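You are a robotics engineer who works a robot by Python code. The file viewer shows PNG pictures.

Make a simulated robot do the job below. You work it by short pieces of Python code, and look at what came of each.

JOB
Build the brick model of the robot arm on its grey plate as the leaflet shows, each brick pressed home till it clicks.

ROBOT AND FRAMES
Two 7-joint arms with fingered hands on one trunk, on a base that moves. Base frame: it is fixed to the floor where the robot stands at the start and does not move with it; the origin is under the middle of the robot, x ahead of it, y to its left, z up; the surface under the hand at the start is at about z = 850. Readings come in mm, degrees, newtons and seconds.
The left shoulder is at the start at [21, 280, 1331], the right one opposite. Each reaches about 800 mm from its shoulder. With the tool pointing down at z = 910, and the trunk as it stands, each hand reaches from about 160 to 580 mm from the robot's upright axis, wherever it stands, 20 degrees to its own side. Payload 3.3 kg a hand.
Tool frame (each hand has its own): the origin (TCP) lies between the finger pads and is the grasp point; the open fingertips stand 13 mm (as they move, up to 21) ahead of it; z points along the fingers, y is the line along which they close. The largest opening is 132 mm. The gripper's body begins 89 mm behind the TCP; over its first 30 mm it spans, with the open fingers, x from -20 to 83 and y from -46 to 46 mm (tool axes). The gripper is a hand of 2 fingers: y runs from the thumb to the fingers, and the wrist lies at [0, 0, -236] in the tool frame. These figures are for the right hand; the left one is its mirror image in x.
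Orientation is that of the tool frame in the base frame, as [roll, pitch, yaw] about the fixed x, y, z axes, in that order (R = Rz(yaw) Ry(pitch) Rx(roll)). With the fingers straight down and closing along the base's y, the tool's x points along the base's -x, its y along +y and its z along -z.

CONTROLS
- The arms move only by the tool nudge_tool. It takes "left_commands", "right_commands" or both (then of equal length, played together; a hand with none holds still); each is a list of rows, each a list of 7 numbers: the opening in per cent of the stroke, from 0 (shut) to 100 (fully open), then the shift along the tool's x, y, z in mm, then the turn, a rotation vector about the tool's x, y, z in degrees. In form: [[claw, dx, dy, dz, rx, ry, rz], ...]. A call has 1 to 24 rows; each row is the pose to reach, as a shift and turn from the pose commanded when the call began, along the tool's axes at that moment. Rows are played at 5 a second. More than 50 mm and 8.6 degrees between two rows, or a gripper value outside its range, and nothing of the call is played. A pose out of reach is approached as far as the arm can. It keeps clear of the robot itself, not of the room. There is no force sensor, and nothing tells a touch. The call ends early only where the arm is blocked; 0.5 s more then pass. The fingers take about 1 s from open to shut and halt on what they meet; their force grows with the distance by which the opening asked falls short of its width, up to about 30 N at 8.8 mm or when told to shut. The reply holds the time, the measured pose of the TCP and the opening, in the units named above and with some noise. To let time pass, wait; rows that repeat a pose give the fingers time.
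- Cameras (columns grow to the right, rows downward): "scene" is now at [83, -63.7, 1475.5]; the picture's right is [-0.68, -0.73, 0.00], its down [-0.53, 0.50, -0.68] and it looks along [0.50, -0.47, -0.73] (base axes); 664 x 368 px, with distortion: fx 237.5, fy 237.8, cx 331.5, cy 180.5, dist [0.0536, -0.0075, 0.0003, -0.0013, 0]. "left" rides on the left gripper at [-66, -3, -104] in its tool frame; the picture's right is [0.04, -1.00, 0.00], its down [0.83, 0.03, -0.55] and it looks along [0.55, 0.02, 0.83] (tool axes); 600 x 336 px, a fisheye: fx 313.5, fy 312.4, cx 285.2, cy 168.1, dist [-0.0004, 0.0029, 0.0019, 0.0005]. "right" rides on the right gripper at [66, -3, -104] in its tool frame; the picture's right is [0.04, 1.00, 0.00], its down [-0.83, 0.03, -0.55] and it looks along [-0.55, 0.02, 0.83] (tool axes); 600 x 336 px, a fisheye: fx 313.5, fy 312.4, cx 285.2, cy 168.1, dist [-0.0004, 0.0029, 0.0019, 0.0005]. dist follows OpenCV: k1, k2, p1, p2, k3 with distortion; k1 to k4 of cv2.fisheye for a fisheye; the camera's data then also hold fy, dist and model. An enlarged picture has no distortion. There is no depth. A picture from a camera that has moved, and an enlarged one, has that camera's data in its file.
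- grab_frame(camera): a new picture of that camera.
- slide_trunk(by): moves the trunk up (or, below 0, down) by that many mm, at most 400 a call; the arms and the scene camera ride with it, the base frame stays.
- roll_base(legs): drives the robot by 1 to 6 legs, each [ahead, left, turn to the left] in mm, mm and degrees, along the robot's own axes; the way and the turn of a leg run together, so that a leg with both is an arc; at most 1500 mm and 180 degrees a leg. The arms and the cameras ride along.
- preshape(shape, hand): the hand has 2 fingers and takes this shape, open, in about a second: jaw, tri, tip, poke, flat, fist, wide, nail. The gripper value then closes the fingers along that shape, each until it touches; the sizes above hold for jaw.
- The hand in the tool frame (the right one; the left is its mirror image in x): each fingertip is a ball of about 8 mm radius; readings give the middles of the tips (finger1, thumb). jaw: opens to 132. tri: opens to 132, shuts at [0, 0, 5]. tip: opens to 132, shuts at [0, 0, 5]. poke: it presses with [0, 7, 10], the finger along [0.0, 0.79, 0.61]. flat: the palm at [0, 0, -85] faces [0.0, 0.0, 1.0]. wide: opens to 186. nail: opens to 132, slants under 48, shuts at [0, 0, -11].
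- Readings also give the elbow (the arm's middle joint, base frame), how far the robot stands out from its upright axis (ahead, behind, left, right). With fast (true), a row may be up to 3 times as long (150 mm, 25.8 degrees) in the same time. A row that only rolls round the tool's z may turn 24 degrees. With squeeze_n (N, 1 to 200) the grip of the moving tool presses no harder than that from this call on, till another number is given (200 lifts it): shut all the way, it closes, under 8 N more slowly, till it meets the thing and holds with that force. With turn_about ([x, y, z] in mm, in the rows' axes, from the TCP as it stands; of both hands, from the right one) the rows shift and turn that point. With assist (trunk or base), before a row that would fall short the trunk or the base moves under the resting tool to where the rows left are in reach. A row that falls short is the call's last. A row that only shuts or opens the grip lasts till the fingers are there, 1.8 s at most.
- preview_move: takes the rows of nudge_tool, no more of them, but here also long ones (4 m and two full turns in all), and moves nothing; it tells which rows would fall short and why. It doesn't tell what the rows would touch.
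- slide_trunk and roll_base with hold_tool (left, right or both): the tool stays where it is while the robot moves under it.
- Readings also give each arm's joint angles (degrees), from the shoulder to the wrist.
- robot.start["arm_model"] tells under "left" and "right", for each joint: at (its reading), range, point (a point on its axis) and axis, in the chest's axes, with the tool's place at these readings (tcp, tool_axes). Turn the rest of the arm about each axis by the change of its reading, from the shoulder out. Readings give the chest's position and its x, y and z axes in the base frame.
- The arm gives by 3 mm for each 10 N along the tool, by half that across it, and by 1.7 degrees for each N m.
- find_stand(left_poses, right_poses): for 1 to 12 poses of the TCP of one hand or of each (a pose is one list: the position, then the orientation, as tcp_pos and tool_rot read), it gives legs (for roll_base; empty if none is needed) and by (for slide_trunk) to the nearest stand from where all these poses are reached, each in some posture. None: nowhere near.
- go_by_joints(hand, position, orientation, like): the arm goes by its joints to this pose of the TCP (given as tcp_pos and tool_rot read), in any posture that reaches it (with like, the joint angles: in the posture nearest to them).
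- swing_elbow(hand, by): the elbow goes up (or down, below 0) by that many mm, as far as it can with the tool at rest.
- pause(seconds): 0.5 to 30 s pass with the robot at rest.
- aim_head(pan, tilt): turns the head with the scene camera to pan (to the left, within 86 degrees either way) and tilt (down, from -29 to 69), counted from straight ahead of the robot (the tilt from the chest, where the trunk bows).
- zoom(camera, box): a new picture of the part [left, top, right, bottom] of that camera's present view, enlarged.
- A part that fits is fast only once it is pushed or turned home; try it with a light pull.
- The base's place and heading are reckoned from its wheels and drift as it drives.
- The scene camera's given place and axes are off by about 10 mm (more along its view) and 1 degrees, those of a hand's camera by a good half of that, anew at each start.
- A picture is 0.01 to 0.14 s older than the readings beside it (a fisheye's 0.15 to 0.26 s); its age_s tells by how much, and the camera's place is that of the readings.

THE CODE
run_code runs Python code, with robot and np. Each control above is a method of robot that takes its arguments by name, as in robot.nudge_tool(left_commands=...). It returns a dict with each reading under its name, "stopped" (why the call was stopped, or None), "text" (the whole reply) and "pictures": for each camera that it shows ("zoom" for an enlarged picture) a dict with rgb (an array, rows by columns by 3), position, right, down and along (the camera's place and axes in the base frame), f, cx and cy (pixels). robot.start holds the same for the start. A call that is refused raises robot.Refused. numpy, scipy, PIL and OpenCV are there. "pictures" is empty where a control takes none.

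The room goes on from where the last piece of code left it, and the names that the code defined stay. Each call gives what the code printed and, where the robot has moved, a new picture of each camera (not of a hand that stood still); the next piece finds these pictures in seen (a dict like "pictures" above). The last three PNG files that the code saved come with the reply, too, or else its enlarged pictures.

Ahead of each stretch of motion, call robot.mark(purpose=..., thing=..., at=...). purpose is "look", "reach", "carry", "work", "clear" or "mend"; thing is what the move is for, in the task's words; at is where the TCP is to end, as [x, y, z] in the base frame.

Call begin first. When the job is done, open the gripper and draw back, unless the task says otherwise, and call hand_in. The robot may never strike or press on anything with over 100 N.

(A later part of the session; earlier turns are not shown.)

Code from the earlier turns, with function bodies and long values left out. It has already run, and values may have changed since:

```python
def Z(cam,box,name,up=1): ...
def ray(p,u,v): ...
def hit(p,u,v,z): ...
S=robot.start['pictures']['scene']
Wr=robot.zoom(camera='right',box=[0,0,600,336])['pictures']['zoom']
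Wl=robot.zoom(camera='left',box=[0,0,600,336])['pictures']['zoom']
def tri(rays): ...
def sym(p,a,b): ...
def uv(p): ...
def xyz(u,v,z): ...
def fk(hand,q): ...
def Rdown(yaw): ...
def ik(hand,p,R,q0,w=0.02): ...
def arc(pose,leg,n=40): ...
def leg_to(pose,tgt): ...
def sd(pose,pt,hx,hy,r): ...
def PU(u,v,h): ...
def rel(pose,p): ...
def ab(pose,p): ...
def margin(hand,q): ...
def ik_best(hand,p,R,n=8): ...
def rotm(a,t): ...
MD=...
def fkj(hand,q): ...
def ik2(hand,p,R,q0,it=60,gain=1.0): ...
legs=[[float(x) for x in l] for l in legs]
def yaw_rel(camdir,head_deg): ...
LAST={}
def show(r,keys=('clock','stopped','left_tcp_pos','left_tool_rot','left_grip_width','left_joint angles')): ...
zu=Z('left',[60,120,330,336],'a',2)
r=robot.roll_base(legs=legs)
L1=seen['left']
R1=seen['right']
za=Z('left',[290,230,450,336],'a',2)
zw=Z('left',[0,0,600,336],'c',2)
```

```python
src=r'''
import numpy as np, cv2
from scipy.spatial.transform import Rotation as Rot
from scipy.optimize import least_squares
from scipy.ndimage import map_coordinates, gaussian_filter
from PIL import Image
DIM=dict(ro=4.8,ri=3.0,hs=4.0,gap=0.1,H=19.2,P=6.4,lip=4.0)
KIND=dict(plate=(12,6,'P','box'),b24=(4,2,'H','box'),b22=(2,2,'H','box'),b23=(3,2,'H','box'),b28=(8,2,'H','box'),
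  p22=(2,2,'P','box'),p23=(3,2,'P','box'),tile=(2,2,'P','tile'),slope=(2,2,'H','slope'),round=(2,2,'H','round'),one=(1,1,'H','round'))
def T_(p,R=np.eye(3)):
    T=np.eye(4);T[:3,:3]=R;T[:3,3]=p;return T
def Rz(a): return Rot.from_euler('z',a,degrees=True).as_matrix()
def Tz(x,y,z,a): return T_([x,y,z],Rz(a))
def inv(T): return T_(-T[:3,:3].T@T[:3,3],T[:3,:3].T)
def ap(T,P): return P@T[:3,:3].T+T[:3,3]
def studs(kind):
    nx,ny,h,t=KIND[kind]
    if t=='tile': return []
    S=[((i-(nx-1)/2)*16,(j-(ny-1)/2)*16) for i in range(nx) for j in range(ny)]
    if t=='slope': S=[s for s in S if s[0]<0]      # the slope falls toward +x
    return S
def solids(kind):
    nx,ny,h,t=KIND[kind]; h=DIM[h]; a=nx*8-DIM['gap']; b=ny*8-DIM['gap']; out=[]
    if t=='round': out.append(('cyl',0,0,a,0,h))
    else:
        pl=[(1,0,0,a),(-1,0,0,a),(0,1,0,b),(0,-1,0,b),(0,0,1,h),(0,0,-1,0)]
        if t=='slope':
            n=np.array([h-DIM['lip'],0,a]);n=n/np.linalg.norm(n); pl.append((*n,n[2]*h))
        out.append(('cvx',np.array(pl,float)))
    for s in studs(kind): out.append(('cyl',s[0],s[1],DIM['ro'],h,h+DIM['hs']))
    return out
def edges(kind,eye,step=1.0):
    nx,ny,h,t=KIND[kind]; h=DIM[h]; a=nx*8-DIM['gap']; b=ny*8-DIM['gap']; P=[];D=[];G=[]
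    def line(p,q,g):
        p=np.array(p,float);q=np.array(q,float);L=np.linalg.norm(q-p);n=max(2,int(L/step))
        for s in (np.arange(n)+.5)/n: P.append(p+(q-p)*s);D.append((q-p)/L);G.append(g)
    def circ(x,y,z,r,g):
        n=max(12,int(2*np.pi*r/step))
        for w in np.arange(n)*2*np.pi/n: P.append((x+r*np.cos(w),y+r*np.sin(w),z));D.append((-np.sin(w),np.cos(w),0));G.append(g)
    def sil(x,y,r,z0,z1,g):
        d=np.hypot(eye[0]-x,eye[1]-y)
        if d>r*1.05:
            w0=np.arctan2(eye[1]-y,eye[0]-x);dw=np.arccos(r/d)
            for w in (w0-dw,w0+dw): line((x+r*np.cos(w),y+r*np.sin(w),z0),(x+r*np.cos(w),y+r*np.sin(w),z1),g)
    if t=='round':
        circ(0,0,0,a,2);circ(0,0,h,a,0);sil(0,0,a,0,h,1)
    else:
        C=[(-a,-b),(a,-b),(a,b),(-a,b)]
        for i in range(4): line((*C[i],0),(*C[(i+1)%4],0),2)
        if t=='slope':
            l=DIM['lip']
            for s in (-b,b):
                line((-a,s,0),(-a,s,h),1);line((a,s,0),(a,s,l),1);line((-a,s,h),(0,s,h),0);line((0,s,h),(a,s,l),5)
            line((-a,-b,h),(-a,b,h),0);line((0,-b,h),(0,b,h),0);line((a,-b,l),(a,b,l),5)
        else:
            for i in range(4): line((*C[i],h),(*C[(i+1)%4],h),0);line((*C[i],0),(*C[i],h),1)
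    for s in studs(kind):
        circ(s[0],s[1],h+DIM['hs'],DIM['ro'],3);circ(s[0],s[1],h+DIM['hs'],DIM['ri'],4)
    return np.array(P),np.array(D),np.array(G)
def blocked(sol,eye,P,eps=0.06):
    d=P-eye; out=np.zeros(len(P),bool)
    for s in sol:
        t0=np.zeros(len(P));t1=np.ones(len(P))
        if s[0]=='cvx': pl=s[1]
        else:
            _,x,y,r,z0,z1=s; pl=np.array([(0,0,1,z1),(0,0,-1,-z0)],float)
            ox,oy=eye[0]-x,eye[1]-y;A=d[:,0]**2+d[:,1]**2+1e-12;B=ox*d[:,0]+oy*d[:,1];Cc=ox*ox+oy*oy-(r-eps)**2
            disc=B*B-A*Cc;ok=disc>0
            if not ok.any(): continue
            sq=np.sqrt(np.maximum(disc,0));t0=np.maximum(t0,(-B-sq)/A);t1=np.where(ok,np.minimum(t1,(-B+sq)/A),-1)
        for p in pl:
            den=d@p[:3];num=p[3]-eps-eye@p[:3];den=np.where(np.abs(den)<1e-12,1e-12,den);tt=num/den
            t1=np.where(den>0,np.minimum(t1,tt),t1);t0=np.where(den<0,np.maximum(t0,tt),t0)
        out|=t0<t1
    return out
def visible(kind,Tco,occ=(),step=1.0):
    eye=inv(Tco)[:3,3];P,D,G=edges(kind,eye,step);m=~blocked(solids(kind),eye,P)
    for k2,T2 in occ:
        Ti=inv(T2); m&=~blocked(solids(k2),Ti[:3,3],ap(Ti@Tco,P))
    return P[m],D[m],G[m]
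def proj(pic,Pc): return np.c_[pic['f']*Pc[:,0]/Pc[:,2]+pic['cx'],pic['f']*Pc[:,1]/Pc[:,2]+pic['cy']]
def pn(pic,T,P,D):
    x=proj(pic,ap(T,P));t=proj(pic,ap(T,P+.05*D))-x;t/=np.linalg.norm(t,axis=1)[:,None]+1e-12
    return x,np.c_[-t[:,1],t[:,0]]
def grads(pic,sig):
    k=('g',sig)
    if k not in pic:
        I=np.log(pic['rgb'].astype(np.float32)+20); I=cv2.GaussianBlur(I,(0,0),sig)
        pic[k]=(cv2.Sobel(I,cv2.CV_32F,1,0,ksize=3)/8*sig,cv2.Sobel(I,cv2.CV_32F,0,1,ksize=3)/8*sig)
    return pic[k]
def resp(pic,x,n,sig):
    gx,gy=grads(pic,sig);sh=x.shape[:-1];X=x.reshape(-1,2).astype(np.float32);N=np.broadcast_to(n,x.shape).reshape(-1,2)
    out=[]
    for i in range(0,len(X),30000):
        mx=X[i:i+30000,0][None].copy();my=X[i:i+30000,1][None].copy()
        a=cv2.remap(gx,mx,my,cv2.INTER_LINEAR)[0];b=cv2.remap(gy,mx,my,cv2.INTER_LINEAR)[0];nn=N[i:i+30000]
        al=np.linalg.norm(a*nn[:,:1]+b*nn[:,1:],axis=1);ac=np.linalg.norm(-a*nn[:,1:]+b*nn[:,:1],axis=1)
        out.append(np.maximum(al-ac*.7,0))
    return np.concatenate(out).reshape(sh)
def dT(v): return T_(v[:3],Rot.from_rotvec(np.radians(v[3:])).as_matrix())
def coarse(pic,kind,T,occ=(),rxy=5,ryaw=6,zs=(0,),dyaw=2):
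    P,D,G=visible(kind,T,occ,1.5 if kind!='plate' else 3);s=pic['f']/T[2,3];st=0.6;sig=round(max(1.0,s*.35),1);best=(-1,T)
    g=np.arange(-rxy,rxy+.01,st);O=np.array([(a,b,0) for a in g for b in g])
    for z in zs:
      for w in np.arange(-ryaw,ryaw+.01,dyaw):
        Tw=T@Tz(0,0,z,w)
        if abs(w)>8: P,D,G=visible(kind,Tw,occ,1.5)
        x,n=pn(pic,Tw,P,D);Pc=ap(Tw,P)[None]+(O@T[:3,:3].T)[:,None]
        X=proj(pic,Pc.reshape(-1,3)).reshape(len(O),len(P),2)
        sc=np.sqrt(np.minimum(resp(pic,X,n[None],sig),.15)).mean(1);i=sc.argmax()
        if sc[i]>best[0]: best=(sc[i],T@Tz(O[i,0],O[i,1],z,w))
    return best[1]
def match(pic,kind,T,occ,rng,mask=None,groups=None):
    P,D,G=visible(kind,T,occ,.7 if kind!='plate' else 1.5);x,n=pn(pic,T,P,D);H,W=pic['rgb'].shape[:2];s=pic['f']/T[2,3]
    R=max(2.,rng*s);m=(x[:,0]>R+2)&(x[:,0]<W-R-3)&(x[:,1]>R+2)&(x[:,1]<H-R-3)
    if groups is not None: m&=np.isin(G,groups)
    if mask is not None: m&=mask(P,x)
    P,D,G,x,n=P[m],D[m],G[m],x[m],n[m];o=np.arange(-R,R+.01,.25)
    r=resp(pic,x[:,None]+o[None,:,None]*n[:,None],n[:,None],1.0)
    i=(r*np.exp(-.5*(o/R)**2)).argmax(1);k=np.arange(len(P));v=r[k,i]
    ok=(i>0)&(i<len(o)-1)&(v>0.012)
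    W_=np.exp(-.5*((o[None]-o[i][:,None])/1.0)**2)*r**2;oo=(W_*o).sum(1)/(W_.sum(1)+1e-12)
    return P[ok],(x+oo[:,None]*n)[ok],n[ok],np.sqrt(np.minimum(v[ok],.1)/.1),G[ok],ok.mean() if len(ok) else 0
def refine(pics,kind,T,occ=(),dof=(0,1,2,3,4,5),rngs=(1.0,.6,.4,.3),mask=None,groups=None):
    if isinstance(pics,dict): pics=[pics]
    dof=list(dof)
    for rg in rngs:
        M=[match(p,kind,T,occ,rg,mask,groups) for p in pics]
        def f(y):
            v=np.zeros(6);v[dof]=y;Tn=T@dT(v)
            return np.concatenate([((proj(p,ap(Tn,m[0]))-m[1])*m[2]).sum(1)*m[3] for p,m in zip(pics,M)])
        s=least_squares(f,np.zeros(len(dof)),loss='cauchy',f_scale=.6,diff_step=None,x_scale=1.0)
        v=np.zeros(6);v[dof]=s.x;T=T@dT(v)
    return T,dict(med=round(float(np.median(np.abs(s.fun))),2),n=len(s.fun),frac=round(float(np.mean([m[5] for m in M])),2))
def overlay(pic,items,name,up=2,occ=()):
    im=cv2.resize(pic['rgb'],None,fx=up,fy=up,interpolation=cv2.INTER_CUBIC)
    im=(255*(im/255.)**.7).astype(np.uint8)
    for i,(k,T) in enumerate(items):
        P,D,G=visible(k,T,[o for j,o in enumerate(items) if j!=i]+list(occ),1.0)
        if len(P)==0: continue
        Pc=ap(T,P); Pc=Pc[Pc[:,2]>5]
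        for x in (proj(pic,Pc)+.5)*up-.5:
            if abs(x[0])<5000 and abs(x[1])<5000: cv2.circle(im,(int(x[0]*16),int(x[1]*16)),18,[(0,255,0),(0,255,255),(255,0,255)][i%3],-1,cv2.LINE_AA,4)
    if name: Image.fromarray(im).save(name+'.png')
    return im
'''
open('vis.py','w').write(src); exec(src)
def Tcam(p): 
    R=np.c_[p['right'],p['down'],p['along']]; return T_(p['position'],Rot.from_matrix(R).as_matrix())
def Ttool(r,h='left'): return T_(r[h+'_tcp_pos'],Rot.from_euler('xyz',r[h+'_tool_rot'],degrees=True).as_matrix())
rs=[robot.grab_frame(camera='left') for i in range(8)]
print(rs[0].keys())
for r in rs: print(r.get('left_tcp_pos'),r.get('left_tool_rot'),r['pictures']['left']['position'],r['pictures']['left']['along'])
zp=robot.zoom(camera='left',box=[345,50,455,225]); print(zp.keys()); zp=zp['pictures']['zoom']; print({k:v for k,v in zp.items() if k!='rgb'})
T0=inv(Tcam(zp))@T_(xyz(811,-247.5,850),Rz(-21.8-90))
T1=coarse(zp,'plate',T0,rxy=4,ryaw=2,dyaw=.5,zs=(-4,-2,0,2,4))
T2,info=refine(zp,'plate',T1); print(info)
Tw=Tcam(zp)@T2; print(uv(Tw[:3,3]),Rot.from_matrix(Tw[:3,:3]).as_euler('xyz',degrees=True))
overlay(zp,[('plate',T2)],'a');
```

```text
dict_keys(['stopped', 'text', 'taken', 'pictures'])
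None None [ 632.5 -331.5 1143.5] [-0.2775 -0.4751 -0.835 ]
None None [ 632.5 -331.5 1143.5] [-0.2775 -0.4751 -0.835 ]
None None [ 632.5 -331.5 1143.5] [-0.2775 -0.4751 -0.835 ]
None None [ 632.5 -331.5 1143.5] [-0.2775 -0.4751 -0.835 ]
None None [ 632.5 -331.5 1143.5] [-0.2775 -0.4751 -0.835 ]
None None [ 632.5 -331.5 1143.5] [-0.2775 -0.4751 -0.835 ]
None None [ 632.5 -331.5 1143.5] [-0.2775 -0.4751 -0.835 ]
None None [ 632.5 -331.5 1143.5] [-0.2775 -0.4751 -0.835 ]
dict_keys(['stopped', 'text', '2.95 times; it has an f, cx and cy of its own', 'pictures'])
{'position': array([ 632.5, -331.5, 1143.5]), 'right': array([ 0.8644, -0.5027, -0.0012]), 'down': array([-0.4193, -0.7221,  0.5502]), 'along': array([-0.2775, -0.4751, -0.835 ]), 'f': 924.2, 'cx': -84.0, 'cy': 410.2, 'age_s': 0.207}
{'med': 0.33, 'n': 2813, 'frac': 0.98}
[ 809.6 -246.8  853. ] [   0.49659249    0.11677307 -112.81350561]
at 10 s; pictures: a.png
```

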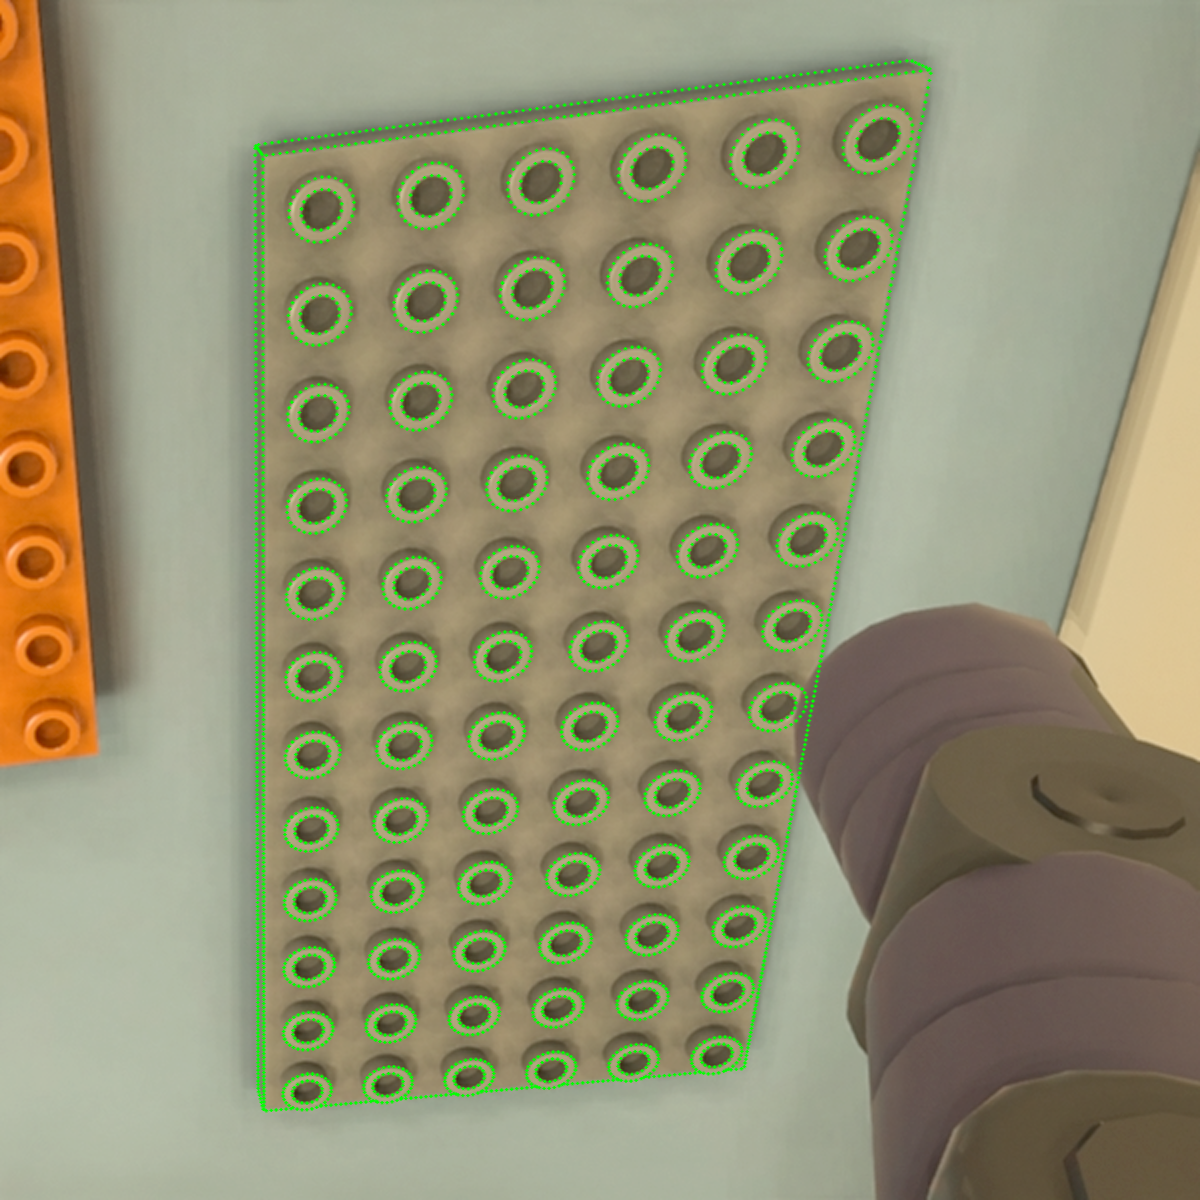

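```python
for r_,p_ in ((robot.start,robot.start['pictures']['left']),(LAST,L1)):
    X=inv(Ttool(r_))@Tcam(p_); print(X[:3,3].round(2),Rot.from_matrix(X[:3,:3]).as_euler('xyz',degrees=True).round(2))
FE=dict(f=313.5,fy=312.4,cx=285.2,cy=168.1,k=[-0.0004,0.0029,0.0019,0.0005])
def fish(Pc):
    Pc=np.atleast_2d(Pc); rr=np.hypot(Pc[:,0],Pc[:,1])+1e-9; t=np.arctan2(rr,Pc[:,2]); k=FE['k']
    td=t*(1+k[0]*t**2+k[1]*t**4+k[2]*t**6+k[3]*t**8)
    return np.c_[FE['f']*td*Pc[:,0]/rr+FE['cx'],FE['fy']*td*Pc[:,1]/rr+FE['cy']]
def corners(kind,m=0):
    nx,ny,h,t=KIND[kind]; return np.array([(a*(nx*8+m),b*(ny*8+m),z) for a in(-1,1) for b in(-1,1) for z in(0,DIM[h]+5)])
def zoom_at(Pc,cam='left',pad=4,minw=60):
    x=fish(Pc); lo=x.min(0)-pad; hi=x.max(0)+pad; c=(lo+hi)/2; w=np.maximum(hi-lo,minw)/2
    box=[max(0,c[0]-w[0]),max(0,c[1]-w[1]),min(600,c[0]+w[0]),min(336,c[1]+w[1])]
    return robot.zoom(camera=cam,box=[int(round(b)) for b in box])['pictures']['zoom']
Tcp=T2.copy()  # camera<-plate
Tw_pl=T_(xyz(809.6,-246.8,850),Rz(-112.8)); Tcw=Tcp@inv(Tw_pl)
def hitc(Tcw,u,v,z):
    Twc=inv(Tcw); p=dict(L1); p['position']=Twc[:3,3]; p['right'],p['down'],p['along']=Twc[:3,0],Twc[:3,1],Twc[:3,2]; return hit(p,u,v,z)
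test=dict(o28=('b28',304,95,-112.8+2),br1=('b22',232,135,-112.8+10),o22=('b22',161,122,-112.8),s3=('slope',243,191,-112.8+180),white=('round',158,50,-112.8),blue=('p23',68,68,-112.8))
pics={};fits={};ims=[]
for n,(k,a,b,yw) in test.items():
    p=hitc(Tcw,a,b,850+DIM[KIND[k][2]]*.8); T=Tcw@Tz(p[0],p[1],850,yw); pic=zoom_at(ap(T,corners(k,6)))
    T=coarse(pic,k,T,rxy=5,ryaw=20 if k!='round' else 45,dyaw=3); T,info=refine(pic,k,T,dof=(0,1,5)); pics[n]=pic;fits[n]=T
    print(n,info,pic['f']); ims.append(overlay(pic,[(k,T)],None,up=1))
Image.fromarray(np.vstack([np.hstack(ims[:3]),np.hstack(ims[3:])])).save('a.png')
```

```text
[ -64.62   -3.4  -104.91] [-3.357e+01 -7.000e-02 -8.756e+01]
[ -66.92   -1.8  -103.7 ] [-3.338e+01 -7.000e-02 -8.772e+01]
o28 {'med': 0.41, 'n': 1659, 'frac': 1.0} 1081.3
br1 {'med': 0.84, 'n': 609, 'frac': 0.97} 2238.2
o22 {'med': 0.68, 'n': 587, 'frac': 0.94} 2238.2
s3 {'med': 0.48, 'n': 443, 'frac': 0.89} 2238.2
white {'med': 0.88, 'n': 500, 'frac': 0.98} 1935.1
blue {'med': 0.54, 'n': 758, 'frac': 0.98} 1472.6
at 10 s; pictures: a.png
```

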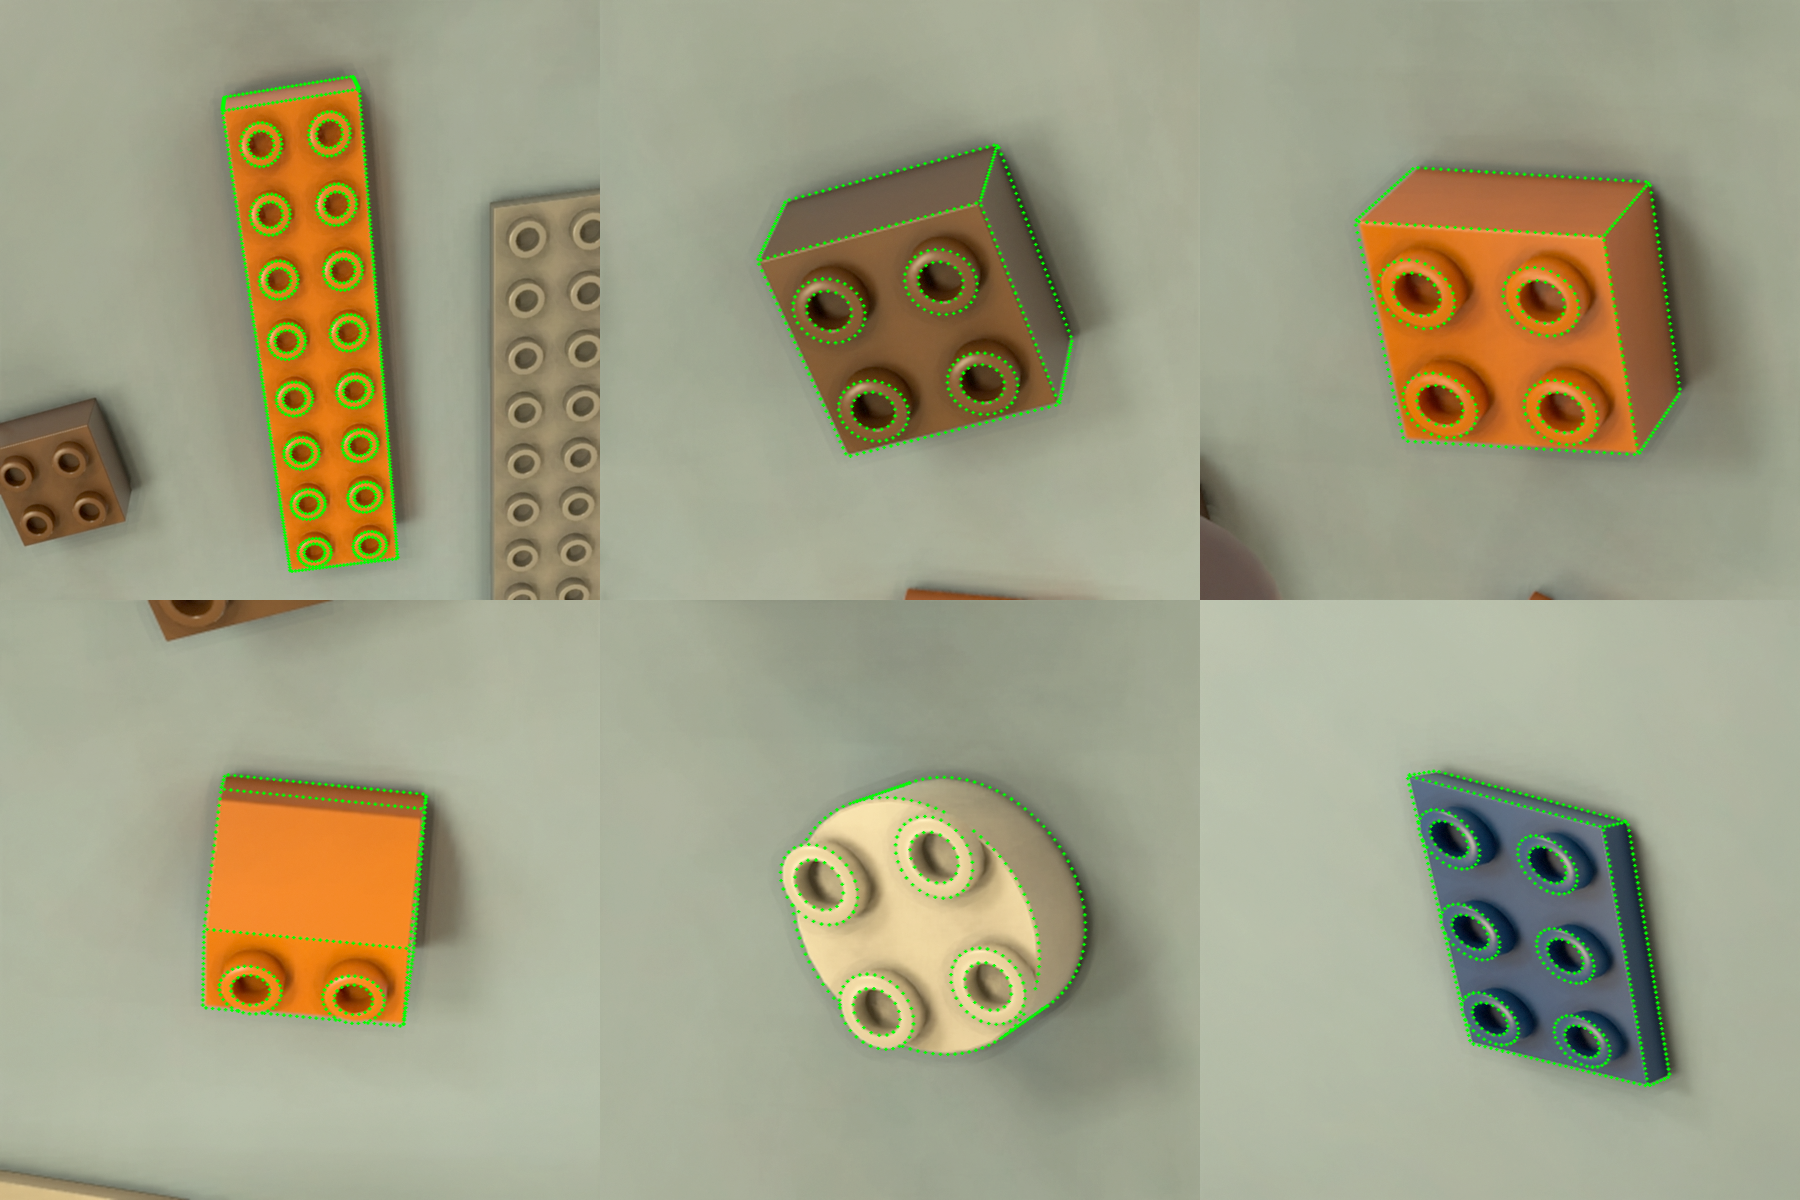

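```python
def cost(names):
    c=[]
    for n in names:
        k=test[n][0]; T,_=refine(pics[n],k,fits[n],dof=(0,1,2,5),rngs=(.5,.3))
        P,D,G=visible(k,T,(),.7); x,nn=pn(pics[n],T,P,D); c.append(np.sqrt(np.minimum(resp(pics[n],x,nn,1.0),.15)).mean())
    return np.mean(c)
DIM['lip']=7
for key,vals,names in [('lip',np.arange(6,8.1,.4),['s3']),('hs',np.arange(3.4,5.1,.2),['br1','o22','white','blue']),('ri',np.arange(2.6,3.35,.1),['br1','o22','white','blue']),('ro',np.arange(4.3,5.05,.1),['br1','o22','white','blue']),('gap',np.arange(0,.45,.1),['br1','o22','white','blue']),('H',np.arange(18.4,20.1,.4),['br1','o22','white']),('P',np.arange(5.6,7.3,.4),['blue'])]:
    sc=[]
    for v in vals: DIM[key]=float(v); sc.append(cost(names))
    DIM[key]=float(vals[int(np.argmax(sc))]); print(key,round(DIM[key],2),np.round(sc,4))
```

```text
lip 6.4 [0.3572 0.3646 0.3625 0.3547 0.3449 0.3409]
hs 4.2 [0.3081 0.3205 0.329  0.3336 0.3357 0.3351 0.3311 0.3242 0.3141]
ri 3.0 [0.3175 0.3247 0.3314 0.335  0.3357 0.3342 0.3288 0.3203]
ro 4.6 [0.3199 0.3286 0.3364 0.3421 0.3418 0.3357 0.3264 0.3155]
gap 0.3 [0.3379 0.3421 0.3444 0.3453 0.3442]
H 18.8 [0.3468 0.3487 0.3458 0.341  0.3292]
P 6.4 [0.3308 0.3425 0.3435 0.3417 0.3393]
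at 10 s; pictures: none, as the robot has not moved
```

```python
DIM.update(lip=6.4,hs=4.25,ri=3.0,ro=4.65,gap=0.25,H=19.2,P=6.4)
Tcp,info=refine(zp,'plate',Tcp); print(info)
Tcw=Tcp@inv(Tw_pl)
X0=T_([-66,-3,-104],Rot.from_euler('xyz',[-33.48,-0.07,-87.64],degrees=True).as_matrix()); X=X0.copy()
OBS=[(Ttool(LAST),Tcp.copy(),'A',Tcam(zp))]
PARTS={}  # name -> (kind, pose in plate frame)
def flat(T):
    return Tz(T[0,3],T[1,3],T[2,3],np.degrees(np.arctan2(T[1,0],T[0,0])))
def desc(T): return np.r_[T[:3,3],Rot.from_matrix(T[:3,:3]).as_euler('xyz',degrees=True)].round(2).tolist()
def locate(k,Tguess,Tcp,pic=None,rxy=6,ryaw=45,occ=()):
    T=Tcp@Tguess
    if pic is None: pic=zoom_at(ap(T,corners(k,rxy+2)))
    T=coarse(pic,k,T,occ,rxy=rxy,ryaw=ryaw,dyaw=3); T,info=refine(pic,k,T,occ,dof=(0,1,5))
    return flat(inv(Tcp)@T),info,pic,T
def hitp(pic,Tcp,u,v,z):
    Ti=inv(Tcp); p=dict(pic); p['position']=Ti[:3,3]; p['right'],p['down'],p['along']=Ti[:3,0],Ti[:3,1],Ti[:3,2]; return hit(p,u,v,z)
ims=[]
for n in test:
    k=test[n][0]; T,info=refine(pics[n],k,fits[n],dof=(0,1,2,5)); PARTS[n]=(k,flat(inv(Tcp)@T)); print(n,desc(PARTS[n][1]),info); PARTS[n][1][2,3]=0
ztop=robot.zoom(camera='left',box=[90,0,460,20])['pictures']['zoom']; print(ztop['f'],ztop['cx'],ztop['cy'])
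for n,(k,a,b,h,yw,pc) in dict(k24=('b24',452,387,19,90,zw),o23=('b23',613,386,19,45,zw),tile=('tile',736,341,6,30,zw),s4=('slope',735,432,17,20,zw),s2=('slope',491,606,15,0,zw)).items():
    p=hitp(pc,Tcp,a/2,b/2,h); Tp,info,pic,T=locate(k,Tz(p[0],p[1],0,yw),Tcp,pic=ztop if n!='s2' else None,ryaw=45 if n!='s2' else 180); PARTS[n]=(k,Tp); print(n,desc(Tp),info)
    if n=='s2': ims.append(overlay(pic,[(k,T)],None,1))
for n,(k,a,b,h) in dict(oA=('b22',354,280,12),oB=('b22',405,263,12),r1=('round',375,305,12),r2=('round',363,326,12),one=('one',412,285,12)).items():
    p=hitp(L1,Tcp,a,b,h); Tp,info,pic,T=locate(k,Tz(p[0],p[1],0,0),Tcp,pic=za,rxy=9,ryaw=45 if n!='one' else 0); PARTS[n]=(k,Tp); print(n,desc(Tp),info)
p=hitp(za,Tcp,530/2,1015/2,12); Tp,info,pic,T=locate('b24',Tz(p[0],p[1],0,45),Tcp,pic=za,rxy=14,ryaw=30); PARTS['k24b']=('b24',Tp); print('k24b',desc(Tp),info)
overlay(ztop,[(k,Tcp@T) for k,T in PARTS.values()],'a'); overlay(za,[(k,Tcp@T) for k,T in PARTS.values()],'b'); Image.fromarray(ims[0]).save('c.png')
```

```text
{'med': 0.21, 'n': 2687, 'frac': 0.96}
o28 [-65.43, -95.12, -0.52, 0.0, 0.0, 1.15] {'med': 0.25, 'n': 1626, 'frac': 1.0}
br1 [-36.83, -173.31, -0.96, 0.0, 0.0, 8.56] {'med': 0.31, 'n': 616, 'frac': 1.0}
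o22 [-62.68, -245.66, -1.82, 0.0, 0.0, -10.92] {'med': 0.3, 'n': 612, 'frac': 0.99}
s3 [36.85, -177.75, -1.76, 0.0, 0.0, 166.28] {'med': 0.44, 'n': 489, 'frac': 0.99}
white [-136.99, -224.85, -0.32, 0.0, 0.0, 4.31] {'med': 0.28, 'n': 492, 'frac': 0.98}
blue [-143.63, -346.33, -0.9, 0.0, 0.0, -22.31] {'med': 0.28, 'n': 748, 'frac': 0.99}
395.7 321.6 540.4
k24 [-204.72, -214.62, 0.0, 0.0, 0.0, 80.84] {'med': 0.34, 'n': 804, 'frac': 0.88}
o23 [-189.1, -90.71, 0.0, 0.0, 0.0, 49.9] {'med': 0.25, 'n': 748, 'frac': 1.0}
tile [-203.96, 5.32, 0.0, 0.0, 0.0, 22.75] {'med': 0.32, 'n': 249, 'frac': 0.99}
s4 [-142.45, 9.79, 0.0, 0.0, 0.0, 17.73] {'med': 0.25, 'n': 508, 'frac': 0.97}
s2 [7.11, -263.29, 0.0, 0.0, 0.0, -40.62] {'med': 0.31, 'n': 459, 'frac': 0.99}
oA [229.03, -46.81, -0.0, 0.0, 0.0, -46.12] {'med': 0.42, 'n': 540, 'frac': 0.93}
oB [202.74, 29.94, 0.0, 0.0, 0.0, 8.97] {'med': 0.38, 'n': 567, 'frac': 0.96}
r1 [312.67, -7.7, 0.0, 0.0, 0.0, -26.24] {'med': 0.49, 'n': 453, 'frac': 0.95}
r2 [392.44, -24.39, -0.0, 0.0, 0.0, -45.04] {'med': 0.53, 'n': 455, 'frac': 0.96}
one [267.97, 51.05, 0.0, 0.0, 0.0, -0.78] {'med': 0.17, 'n': 209, 'frac': 0.98}
k24b [493.07, -11.86, -0.0, 0.0, 0.0, 45.4] {'med': 0.42, 'n': 880, 'frac': 0.93}
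at 10 s; pictures: a.png, b.png, c.png
```

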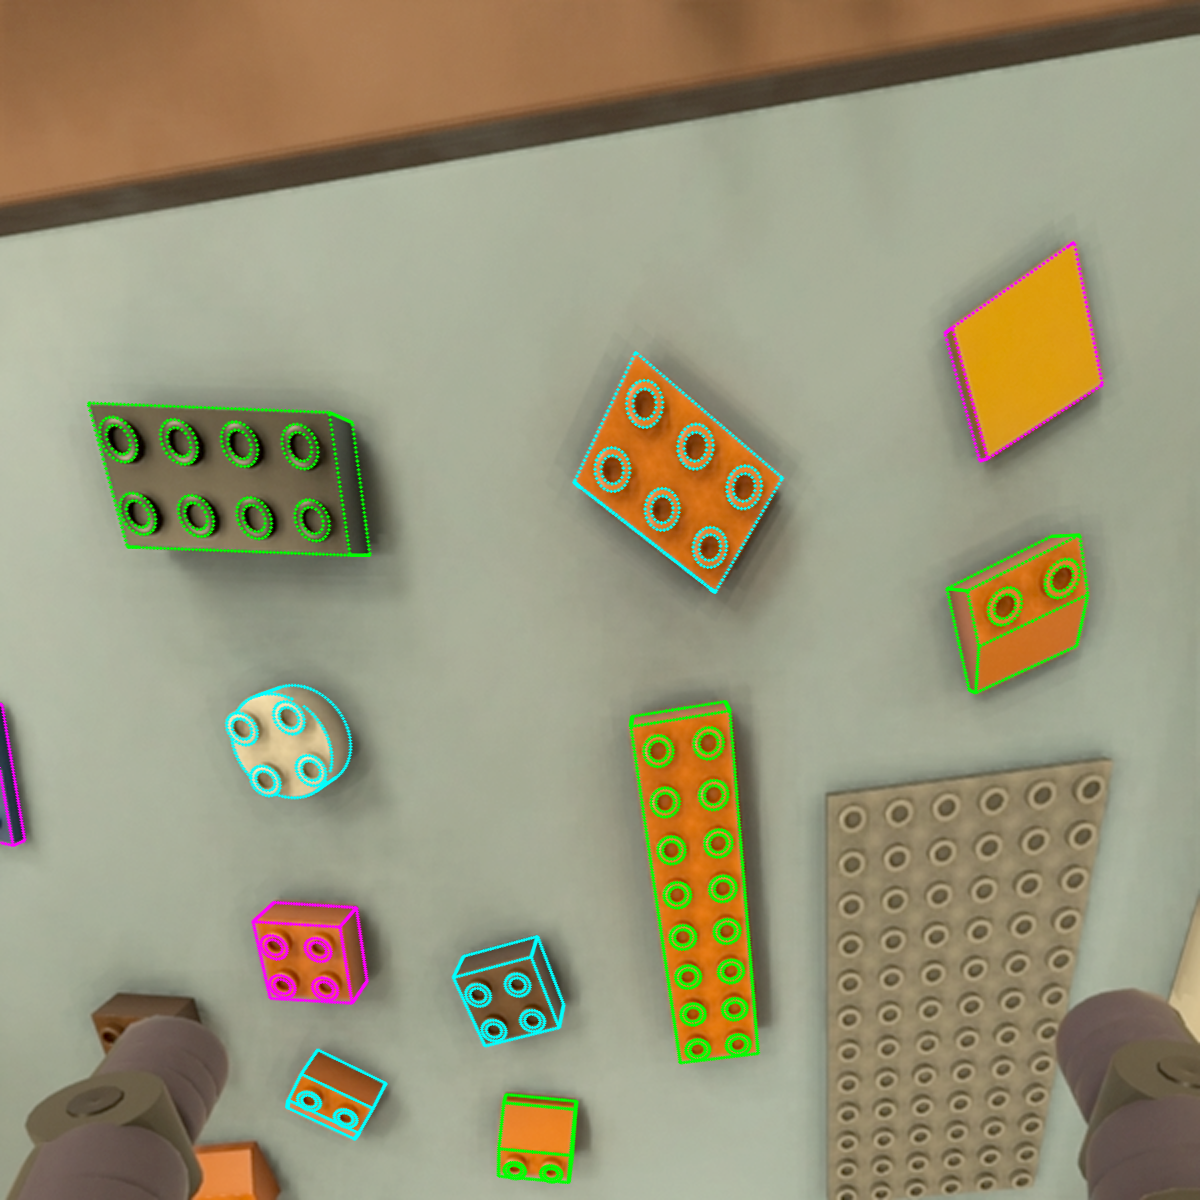

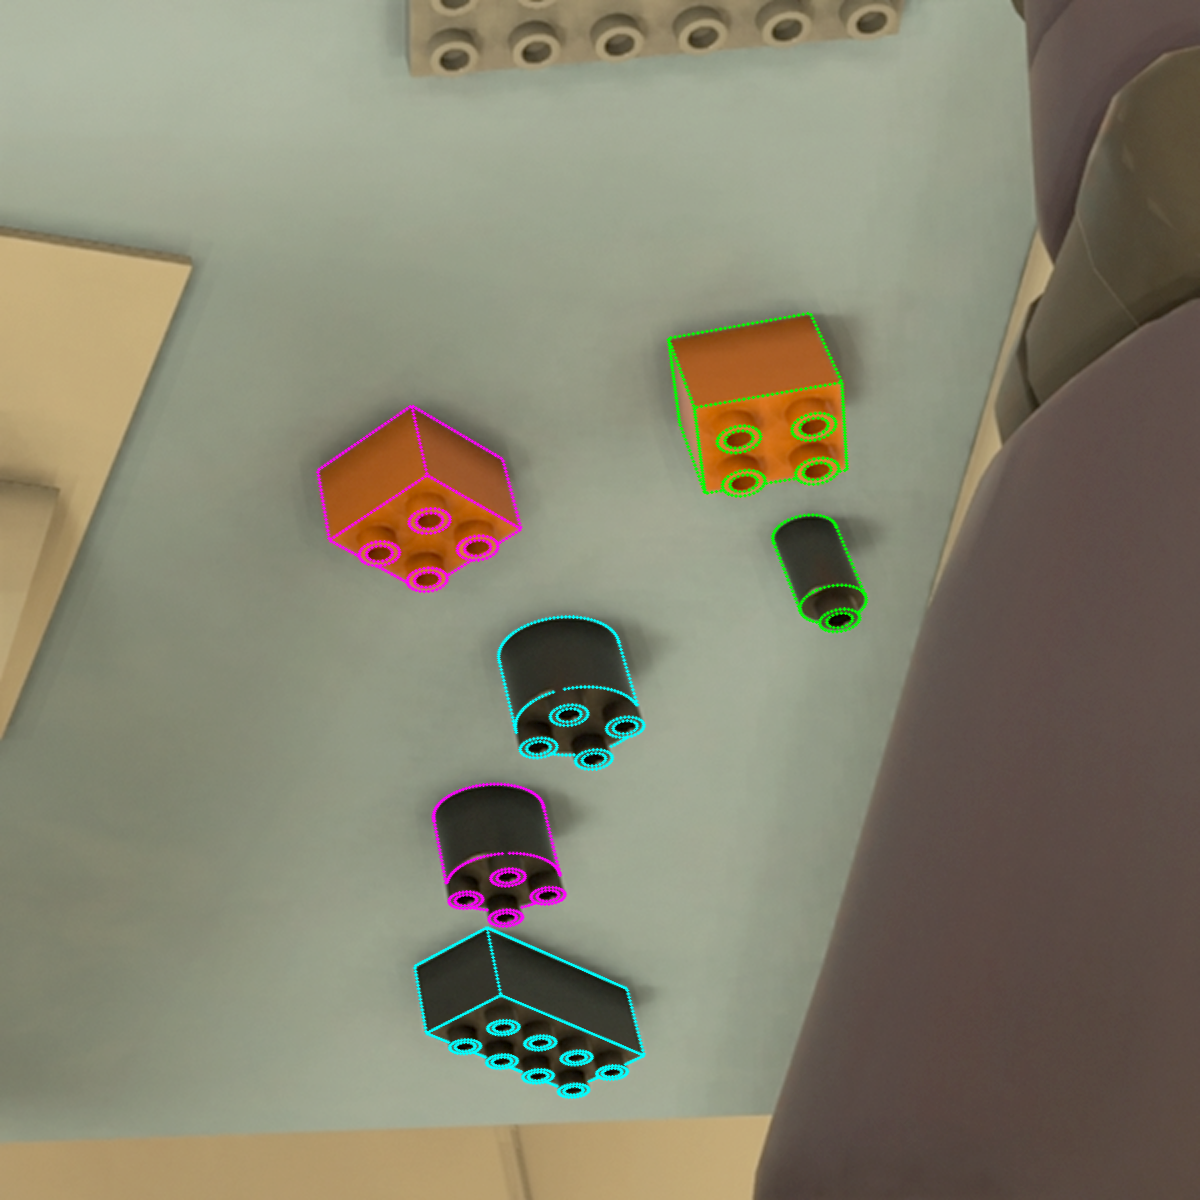

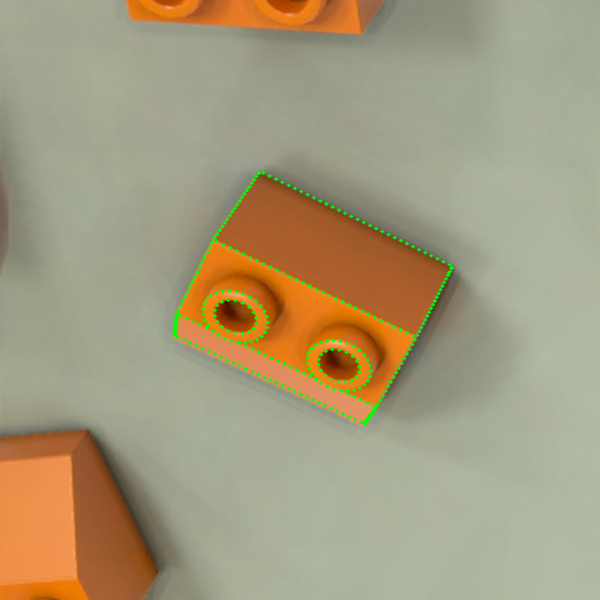

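```python
src2=r'''
def Rd(yaw): return Rot.from_euler('xyz',[180,0,yaw],degrees=True).as_matrix()
def yawof(R): return float(np.degrees(np.arctan2(R[1,0],R[0,0])))
def wrap(a): return (a+180)%360-180
ST=dict(cmd=None,grip=100.,shape='jaw')
def pct(mm): return float(np.clip(mm/132*100,0,100))
def curve(pts,rad):
    pts=[np.array(p,float) for p in pts]; out=[pts[0]]
    for i in range(1,len(pts)-1):
        a,b,c=pts[i-1],pts[i],pts[i+1]; la=np.linalg.norm(b-a); lc=np.linalg.norm(c-b)
        if la<1e-6 or lc<1e-6: continue
        p=b+(a-b)/la*min(rad,la*(.5 if i>1 else .7)); q=b+(c-b)/lc*min(rad,lc*(.5 if i<len(pts)-2 else .7))
        out+=[(1-t)**2*p+2*t*(1-t)*b+t*t*q for t in np.linspace(0,1,12)]
    out.append(pts[-1]); out=np.array(out); s=np.r_[0,np.cumsum(np.linalg.norm(np.diff(out,axis=0),axis=1))]
    return out,s
def sm(t,a,b): t=np.clip((t-a)/(b-a),0,1); return t
def plan(vias,Tend,turn=None,grip=None,vmax=42,wmax=8.2,rad=45,rs=(0,1),gs=(0,1),T0=None,g0=None,nmin=1):
    T0=ST['cmd'] if T0 is None else T0; g0=ST['grip'] if g0 is None else g0; g1=g0 if grip is None else grip
    out,s=curve([T0[:3,3]]+list(vias)+[Tend[:3,3]],rad); L=s[-1]
    dy=wrap(yawof(Tend[:3,:3])-yawof(T0[:3,:3]))
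    if turn is not None: dy+=360*round((turn-dy)/360)
    res=Rot.from_matrix(Tend[:3,:3]@(Rz(dy)@T0[:3,:3]).T).as_rotvec()
    for n in range(nmin,80):
        w=np.minimum(np.minimum(np.arange(1,n+1)/2.5,np.arange(n,0,-1)/3.),1); t=np.cumsum(w)/w.sum()
        tr=sm(np.arange(1,n+1)/n,*rs)
        if L*w.max()/w.sum()<=vmax and (abs(dy)+np.degrees(np.linalg.norm(res)))*np.diff(np.r_[0,tr]).max()<=wmax: break
    poses=[]
    for i in range(n):
        p=np.array([np.interp(t[i]*L,s,out[:,j]) for j in range(3)]) if L>1e-9 else out[0]
        poses.append((g0+(g1-g0)*float(sm((i+1)/n,*gs)),T_(p,Rot.from_rotvec(res*tr[i]).as_matrix()@Rz(dy*tr[i])@T0[:3,:3])))
    return poses
def torows(poses,T0):
    Ti=inv(T0); rows=[]
    for g,T in poses:
        D=Ti@T; rows.append([round(float(g),2)]+[round(float(x),3) for x in np.r_[D[:3,3],np.degrees(Rot.from_matrix(D[:3,:3]).as_rotvec())]])
    return rows
def prev(poses):
    idx=sorted(set(np.linspace(0,len(poses)-1,min(24,len(poses))).round().astype(int)))
    return robot.preview_move(left_commands=torows([poses[i] for i in idx],ST['cmd']))['text']
def play(poses,check=True,quiet=False,**kw):
    if check:
        t=prev(poses)
        if 'fall short' in t and 'no row' not in t.lower(): print('NOT PLAYED:',t); raise RuntimeError('preview')
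    nch=-(-len(poses)//24); sz=-(-len(poses)//nch)
    for i in range(0,len(poses),sz):
        ch=poses[i:i+sz]; r=robot.nudge_tool(left_commands=torows(ch,ST['cmd']),**kw)
        ST['cmd']=ch[-1][1].copy(); ST['grip']=ch[-1][0]; LAST.update({k:v for k,v in r.items() if k!='pictures'})
        if r['stopped'] or 'short' in r['text']:
            print('STOPPED',r['text']); raise RuntimeError('stopped')
    D=inv(ST['cmd'])@Ttool(r)
    if not quiet: print('t',r['clock'],'rows',len(poses),'err(tool)',desc(D),'w',r['left_grip_width'],'tips',r['left_fingertips'],'q',r['left_joint angles'])
    return r
def mark(purpose,thing,T): robot.mark(purpose=purpose,thing=thing,at=[round(float(x),1) for x in (T[:3,3] if np.ndim(T)==2 else T)])
'''
open('mot.py','w').write(src2); exec(src2)
ST['cmd']=T_(LAST['left_tcp_pos'],Rd(LAST['left_tool_rot'][2]))
WP=flat(Ttool(LAST)@X@Tcp); print('WP',desc(Ttool(LAST)@X@Tcp))
def toolP(x,y,z,phi): return WP@T_([x,y,z],Rd(phi))
k,Tb=PARTS['k24']; b=Tb[:3,3]
Th=toolP(b[0],b[1],62,yawof(Tb[:3,:3])-90)
ps=plan([Th[:3,3]+[0,0,50]],Th,grip=pct(84))
print(prev(ps)); print(len(ps))
```

```text
WP [660.11, -531.47, 853.56, 0.5, 0.06, -112.88]
every row is in reach
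left fingertips at the last pose, as now bent (base frame): [[479.0, -219.0, 911.0], [605.0, -298.0, 911.0]]
7
at 10 s; pictures: scene
```

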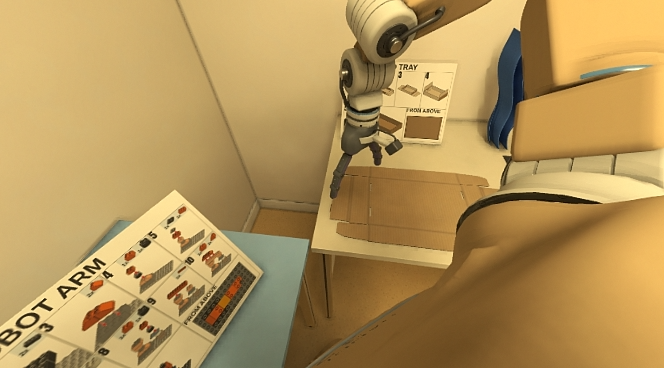

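```python
x_,e_=tri([ray(zw,197/2,86/2),ray(Wl,868/2,503/2)]); print('rib top',uv(x_),e_)
if x_[2]<945:
    mark('reach','black 2x4 brick',toolP(b[0],b[1],10,0))
    r=play(ps); print(r['text'])
```

```text
rib top [533.9  80.6 901.9] [7.7, 7.7]
t 12.3 rows 7 err(tool) [-0.98, -0.02, -1.14, 0.1, 0.1, -0.34] w 82.7 tips [[-0.7, 49.4, 6.0], [0.2, -49.2, 5.5]] q [15.4, 110.2, -77.6, 116.6, -26.5, -4.3, -52.1]
clock: 12.3
left_tcp_pos: [542.5, -258.6, 916.7]
left_tool_rot: [-179.9, -0.1, -121.7]
left_grip_width: 82.7
left_shape: jaw
left_fingertips: [[-0.7, 49.4, 6.0], [0.2, -49.2, 5.5]]
left_joint angles: [15.4, 110.2, -77.6, 116.6, -26.5, -4.3, -52.1]
left_elbow: [503.1, -177.7, 1404.3]
right_tcp_pos: [-173.6, -865.5, 1090.8]
right_tool_rot: [-179.9, -0.1, 117.1]
right_grip_width: 131.9
right_shape: jaw
right_fingertips: [[0.3, 73.8, 4.8], [0.3, -73.9, 5.0]]
right_joint angles: [-39.5, 132.9, 36.0, 125.8, -61.2, 18.4, 67.7]
right_elbow: [-357.4, -799.3, 1478.5]
left joints allow a turn about the tool's z of: [120.0, -230.0]
trunk travel left (down, up): [-611.0, 150.0]
robot x, y, heading: [-2.1, -424.5, -63.0]
stands out: [360.0, 299.0, 649.0, 555.0]
chest position: [-1.7, -430.1, 1329.6]
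chest axes: [[0.4564, -0.8897, -0.006], [0.8898, 0.4564, -0.0008], [0.0035, -0.0049, 1.0]]
head pan, tilt: [-43.1, 46.7]
at 12 s; pictures: scene, left
```

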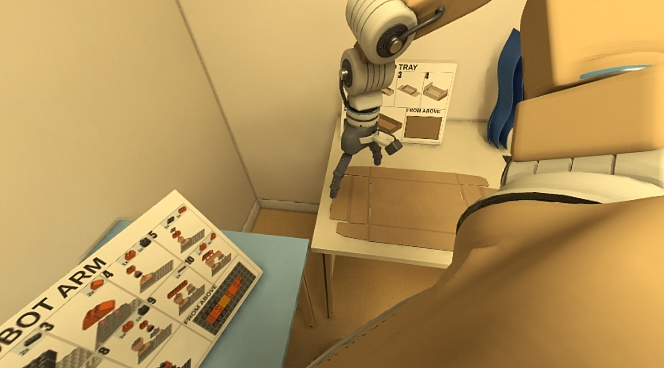

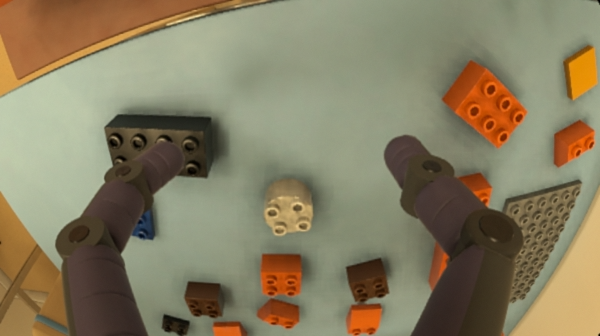

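```python
def predict(): return inv(Ttool(LAST)@X)@WP
def multi(items,Tcp,rngs=(1.0,.6,.4,.3),dof=(0,1,2,3,4,5)):
    # items: (pic,kind,T in plate frame,occluders in plate frame) ; refines the camera pose
    dof=list(dof)
    for rg in rngs:
        M=[(p,To,match(p,k,Tcp@To,[(a,Tcp@b) for a,b in oc],rg)) for p,k,To,oc in items]
        def f(y):
            v=np.zeros(6);v[dof]=y;Tn=dT(v)@Tcp
            return np.concatenate([((proj(p,ap(Tn@To,m[0]))-m[1])*m[2]).sum(1)*m[3] for p,To,m in M if len(m[0])])
        s=least_squares(f,np.zeros(len(dof)),loss='cauchy',f_scale=.6); v=np.zeros(6);v[dof]=s.x;Tcp=dT(v)@Tcp
    return Tcp,dict(med=round(float(np.median(np.abs(s.fun))),2),n=len(s.fun))
Tc=predict(); L2=robot.grab_frame(camera='left')['pictures']['left']
Image.fromarray(L2['rgb']).resize((1200,672)).save('c.png')
its=[]
for n in ('white','o22','br1','o23','s4'):
    k,To=PARTS[n]; Tp,info,pic,T=locate(k,To,Tc,ryaw=3); print(n,np.round(np.array(desc(Tp))-desc(To),1),info); its.append((pic,k,To,(),T))
p=hitp(L2,Tc,160,145,15); Tp,info,pic,T=locate('b24',Tz(p[0],p[1],0,81),Tc,rxy=8,ryaw=15); print('k24',desc(Tp),info); overlay(pic,[('b24',T)],'a')
zw2=Z('left',[0,0,600,336],'b',2)
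```

```text
white [-1.5 -0.6  0.   0.   0.  -0.1] {'med': 0.6, 'n': 486, 'frac': 0.98}
o22 [-2.8  0.5  0.   0.   0.  -0.5] {'med': 0.83, 'n': 513, 'frac': 0.98}
br1 [-2.1 -0.6  0.   0.   0.  -0.5] {'med': 0.6, 'n': 499, 'frac': 0.95}
o23 [-0.6 -0.6  0.   0.   0.   0.3] {'med': 0.3, 'n': 708, 'frac': 1.0}
s4 [0.  0.8 0.  0.  0.  0.2] {'med': 0.46, 'n': 422, 'frac': 1.0}
k24 [-199.47, -293.35, 0.0, 0.0, 0.0, 74.36] {'med': 0.48, 'n': 723, 'frac': 0.71}
b 139.9 299.8 299.8 (600, 600, 3)
at 12 s; pictures: c.png, a.png, b.png
```

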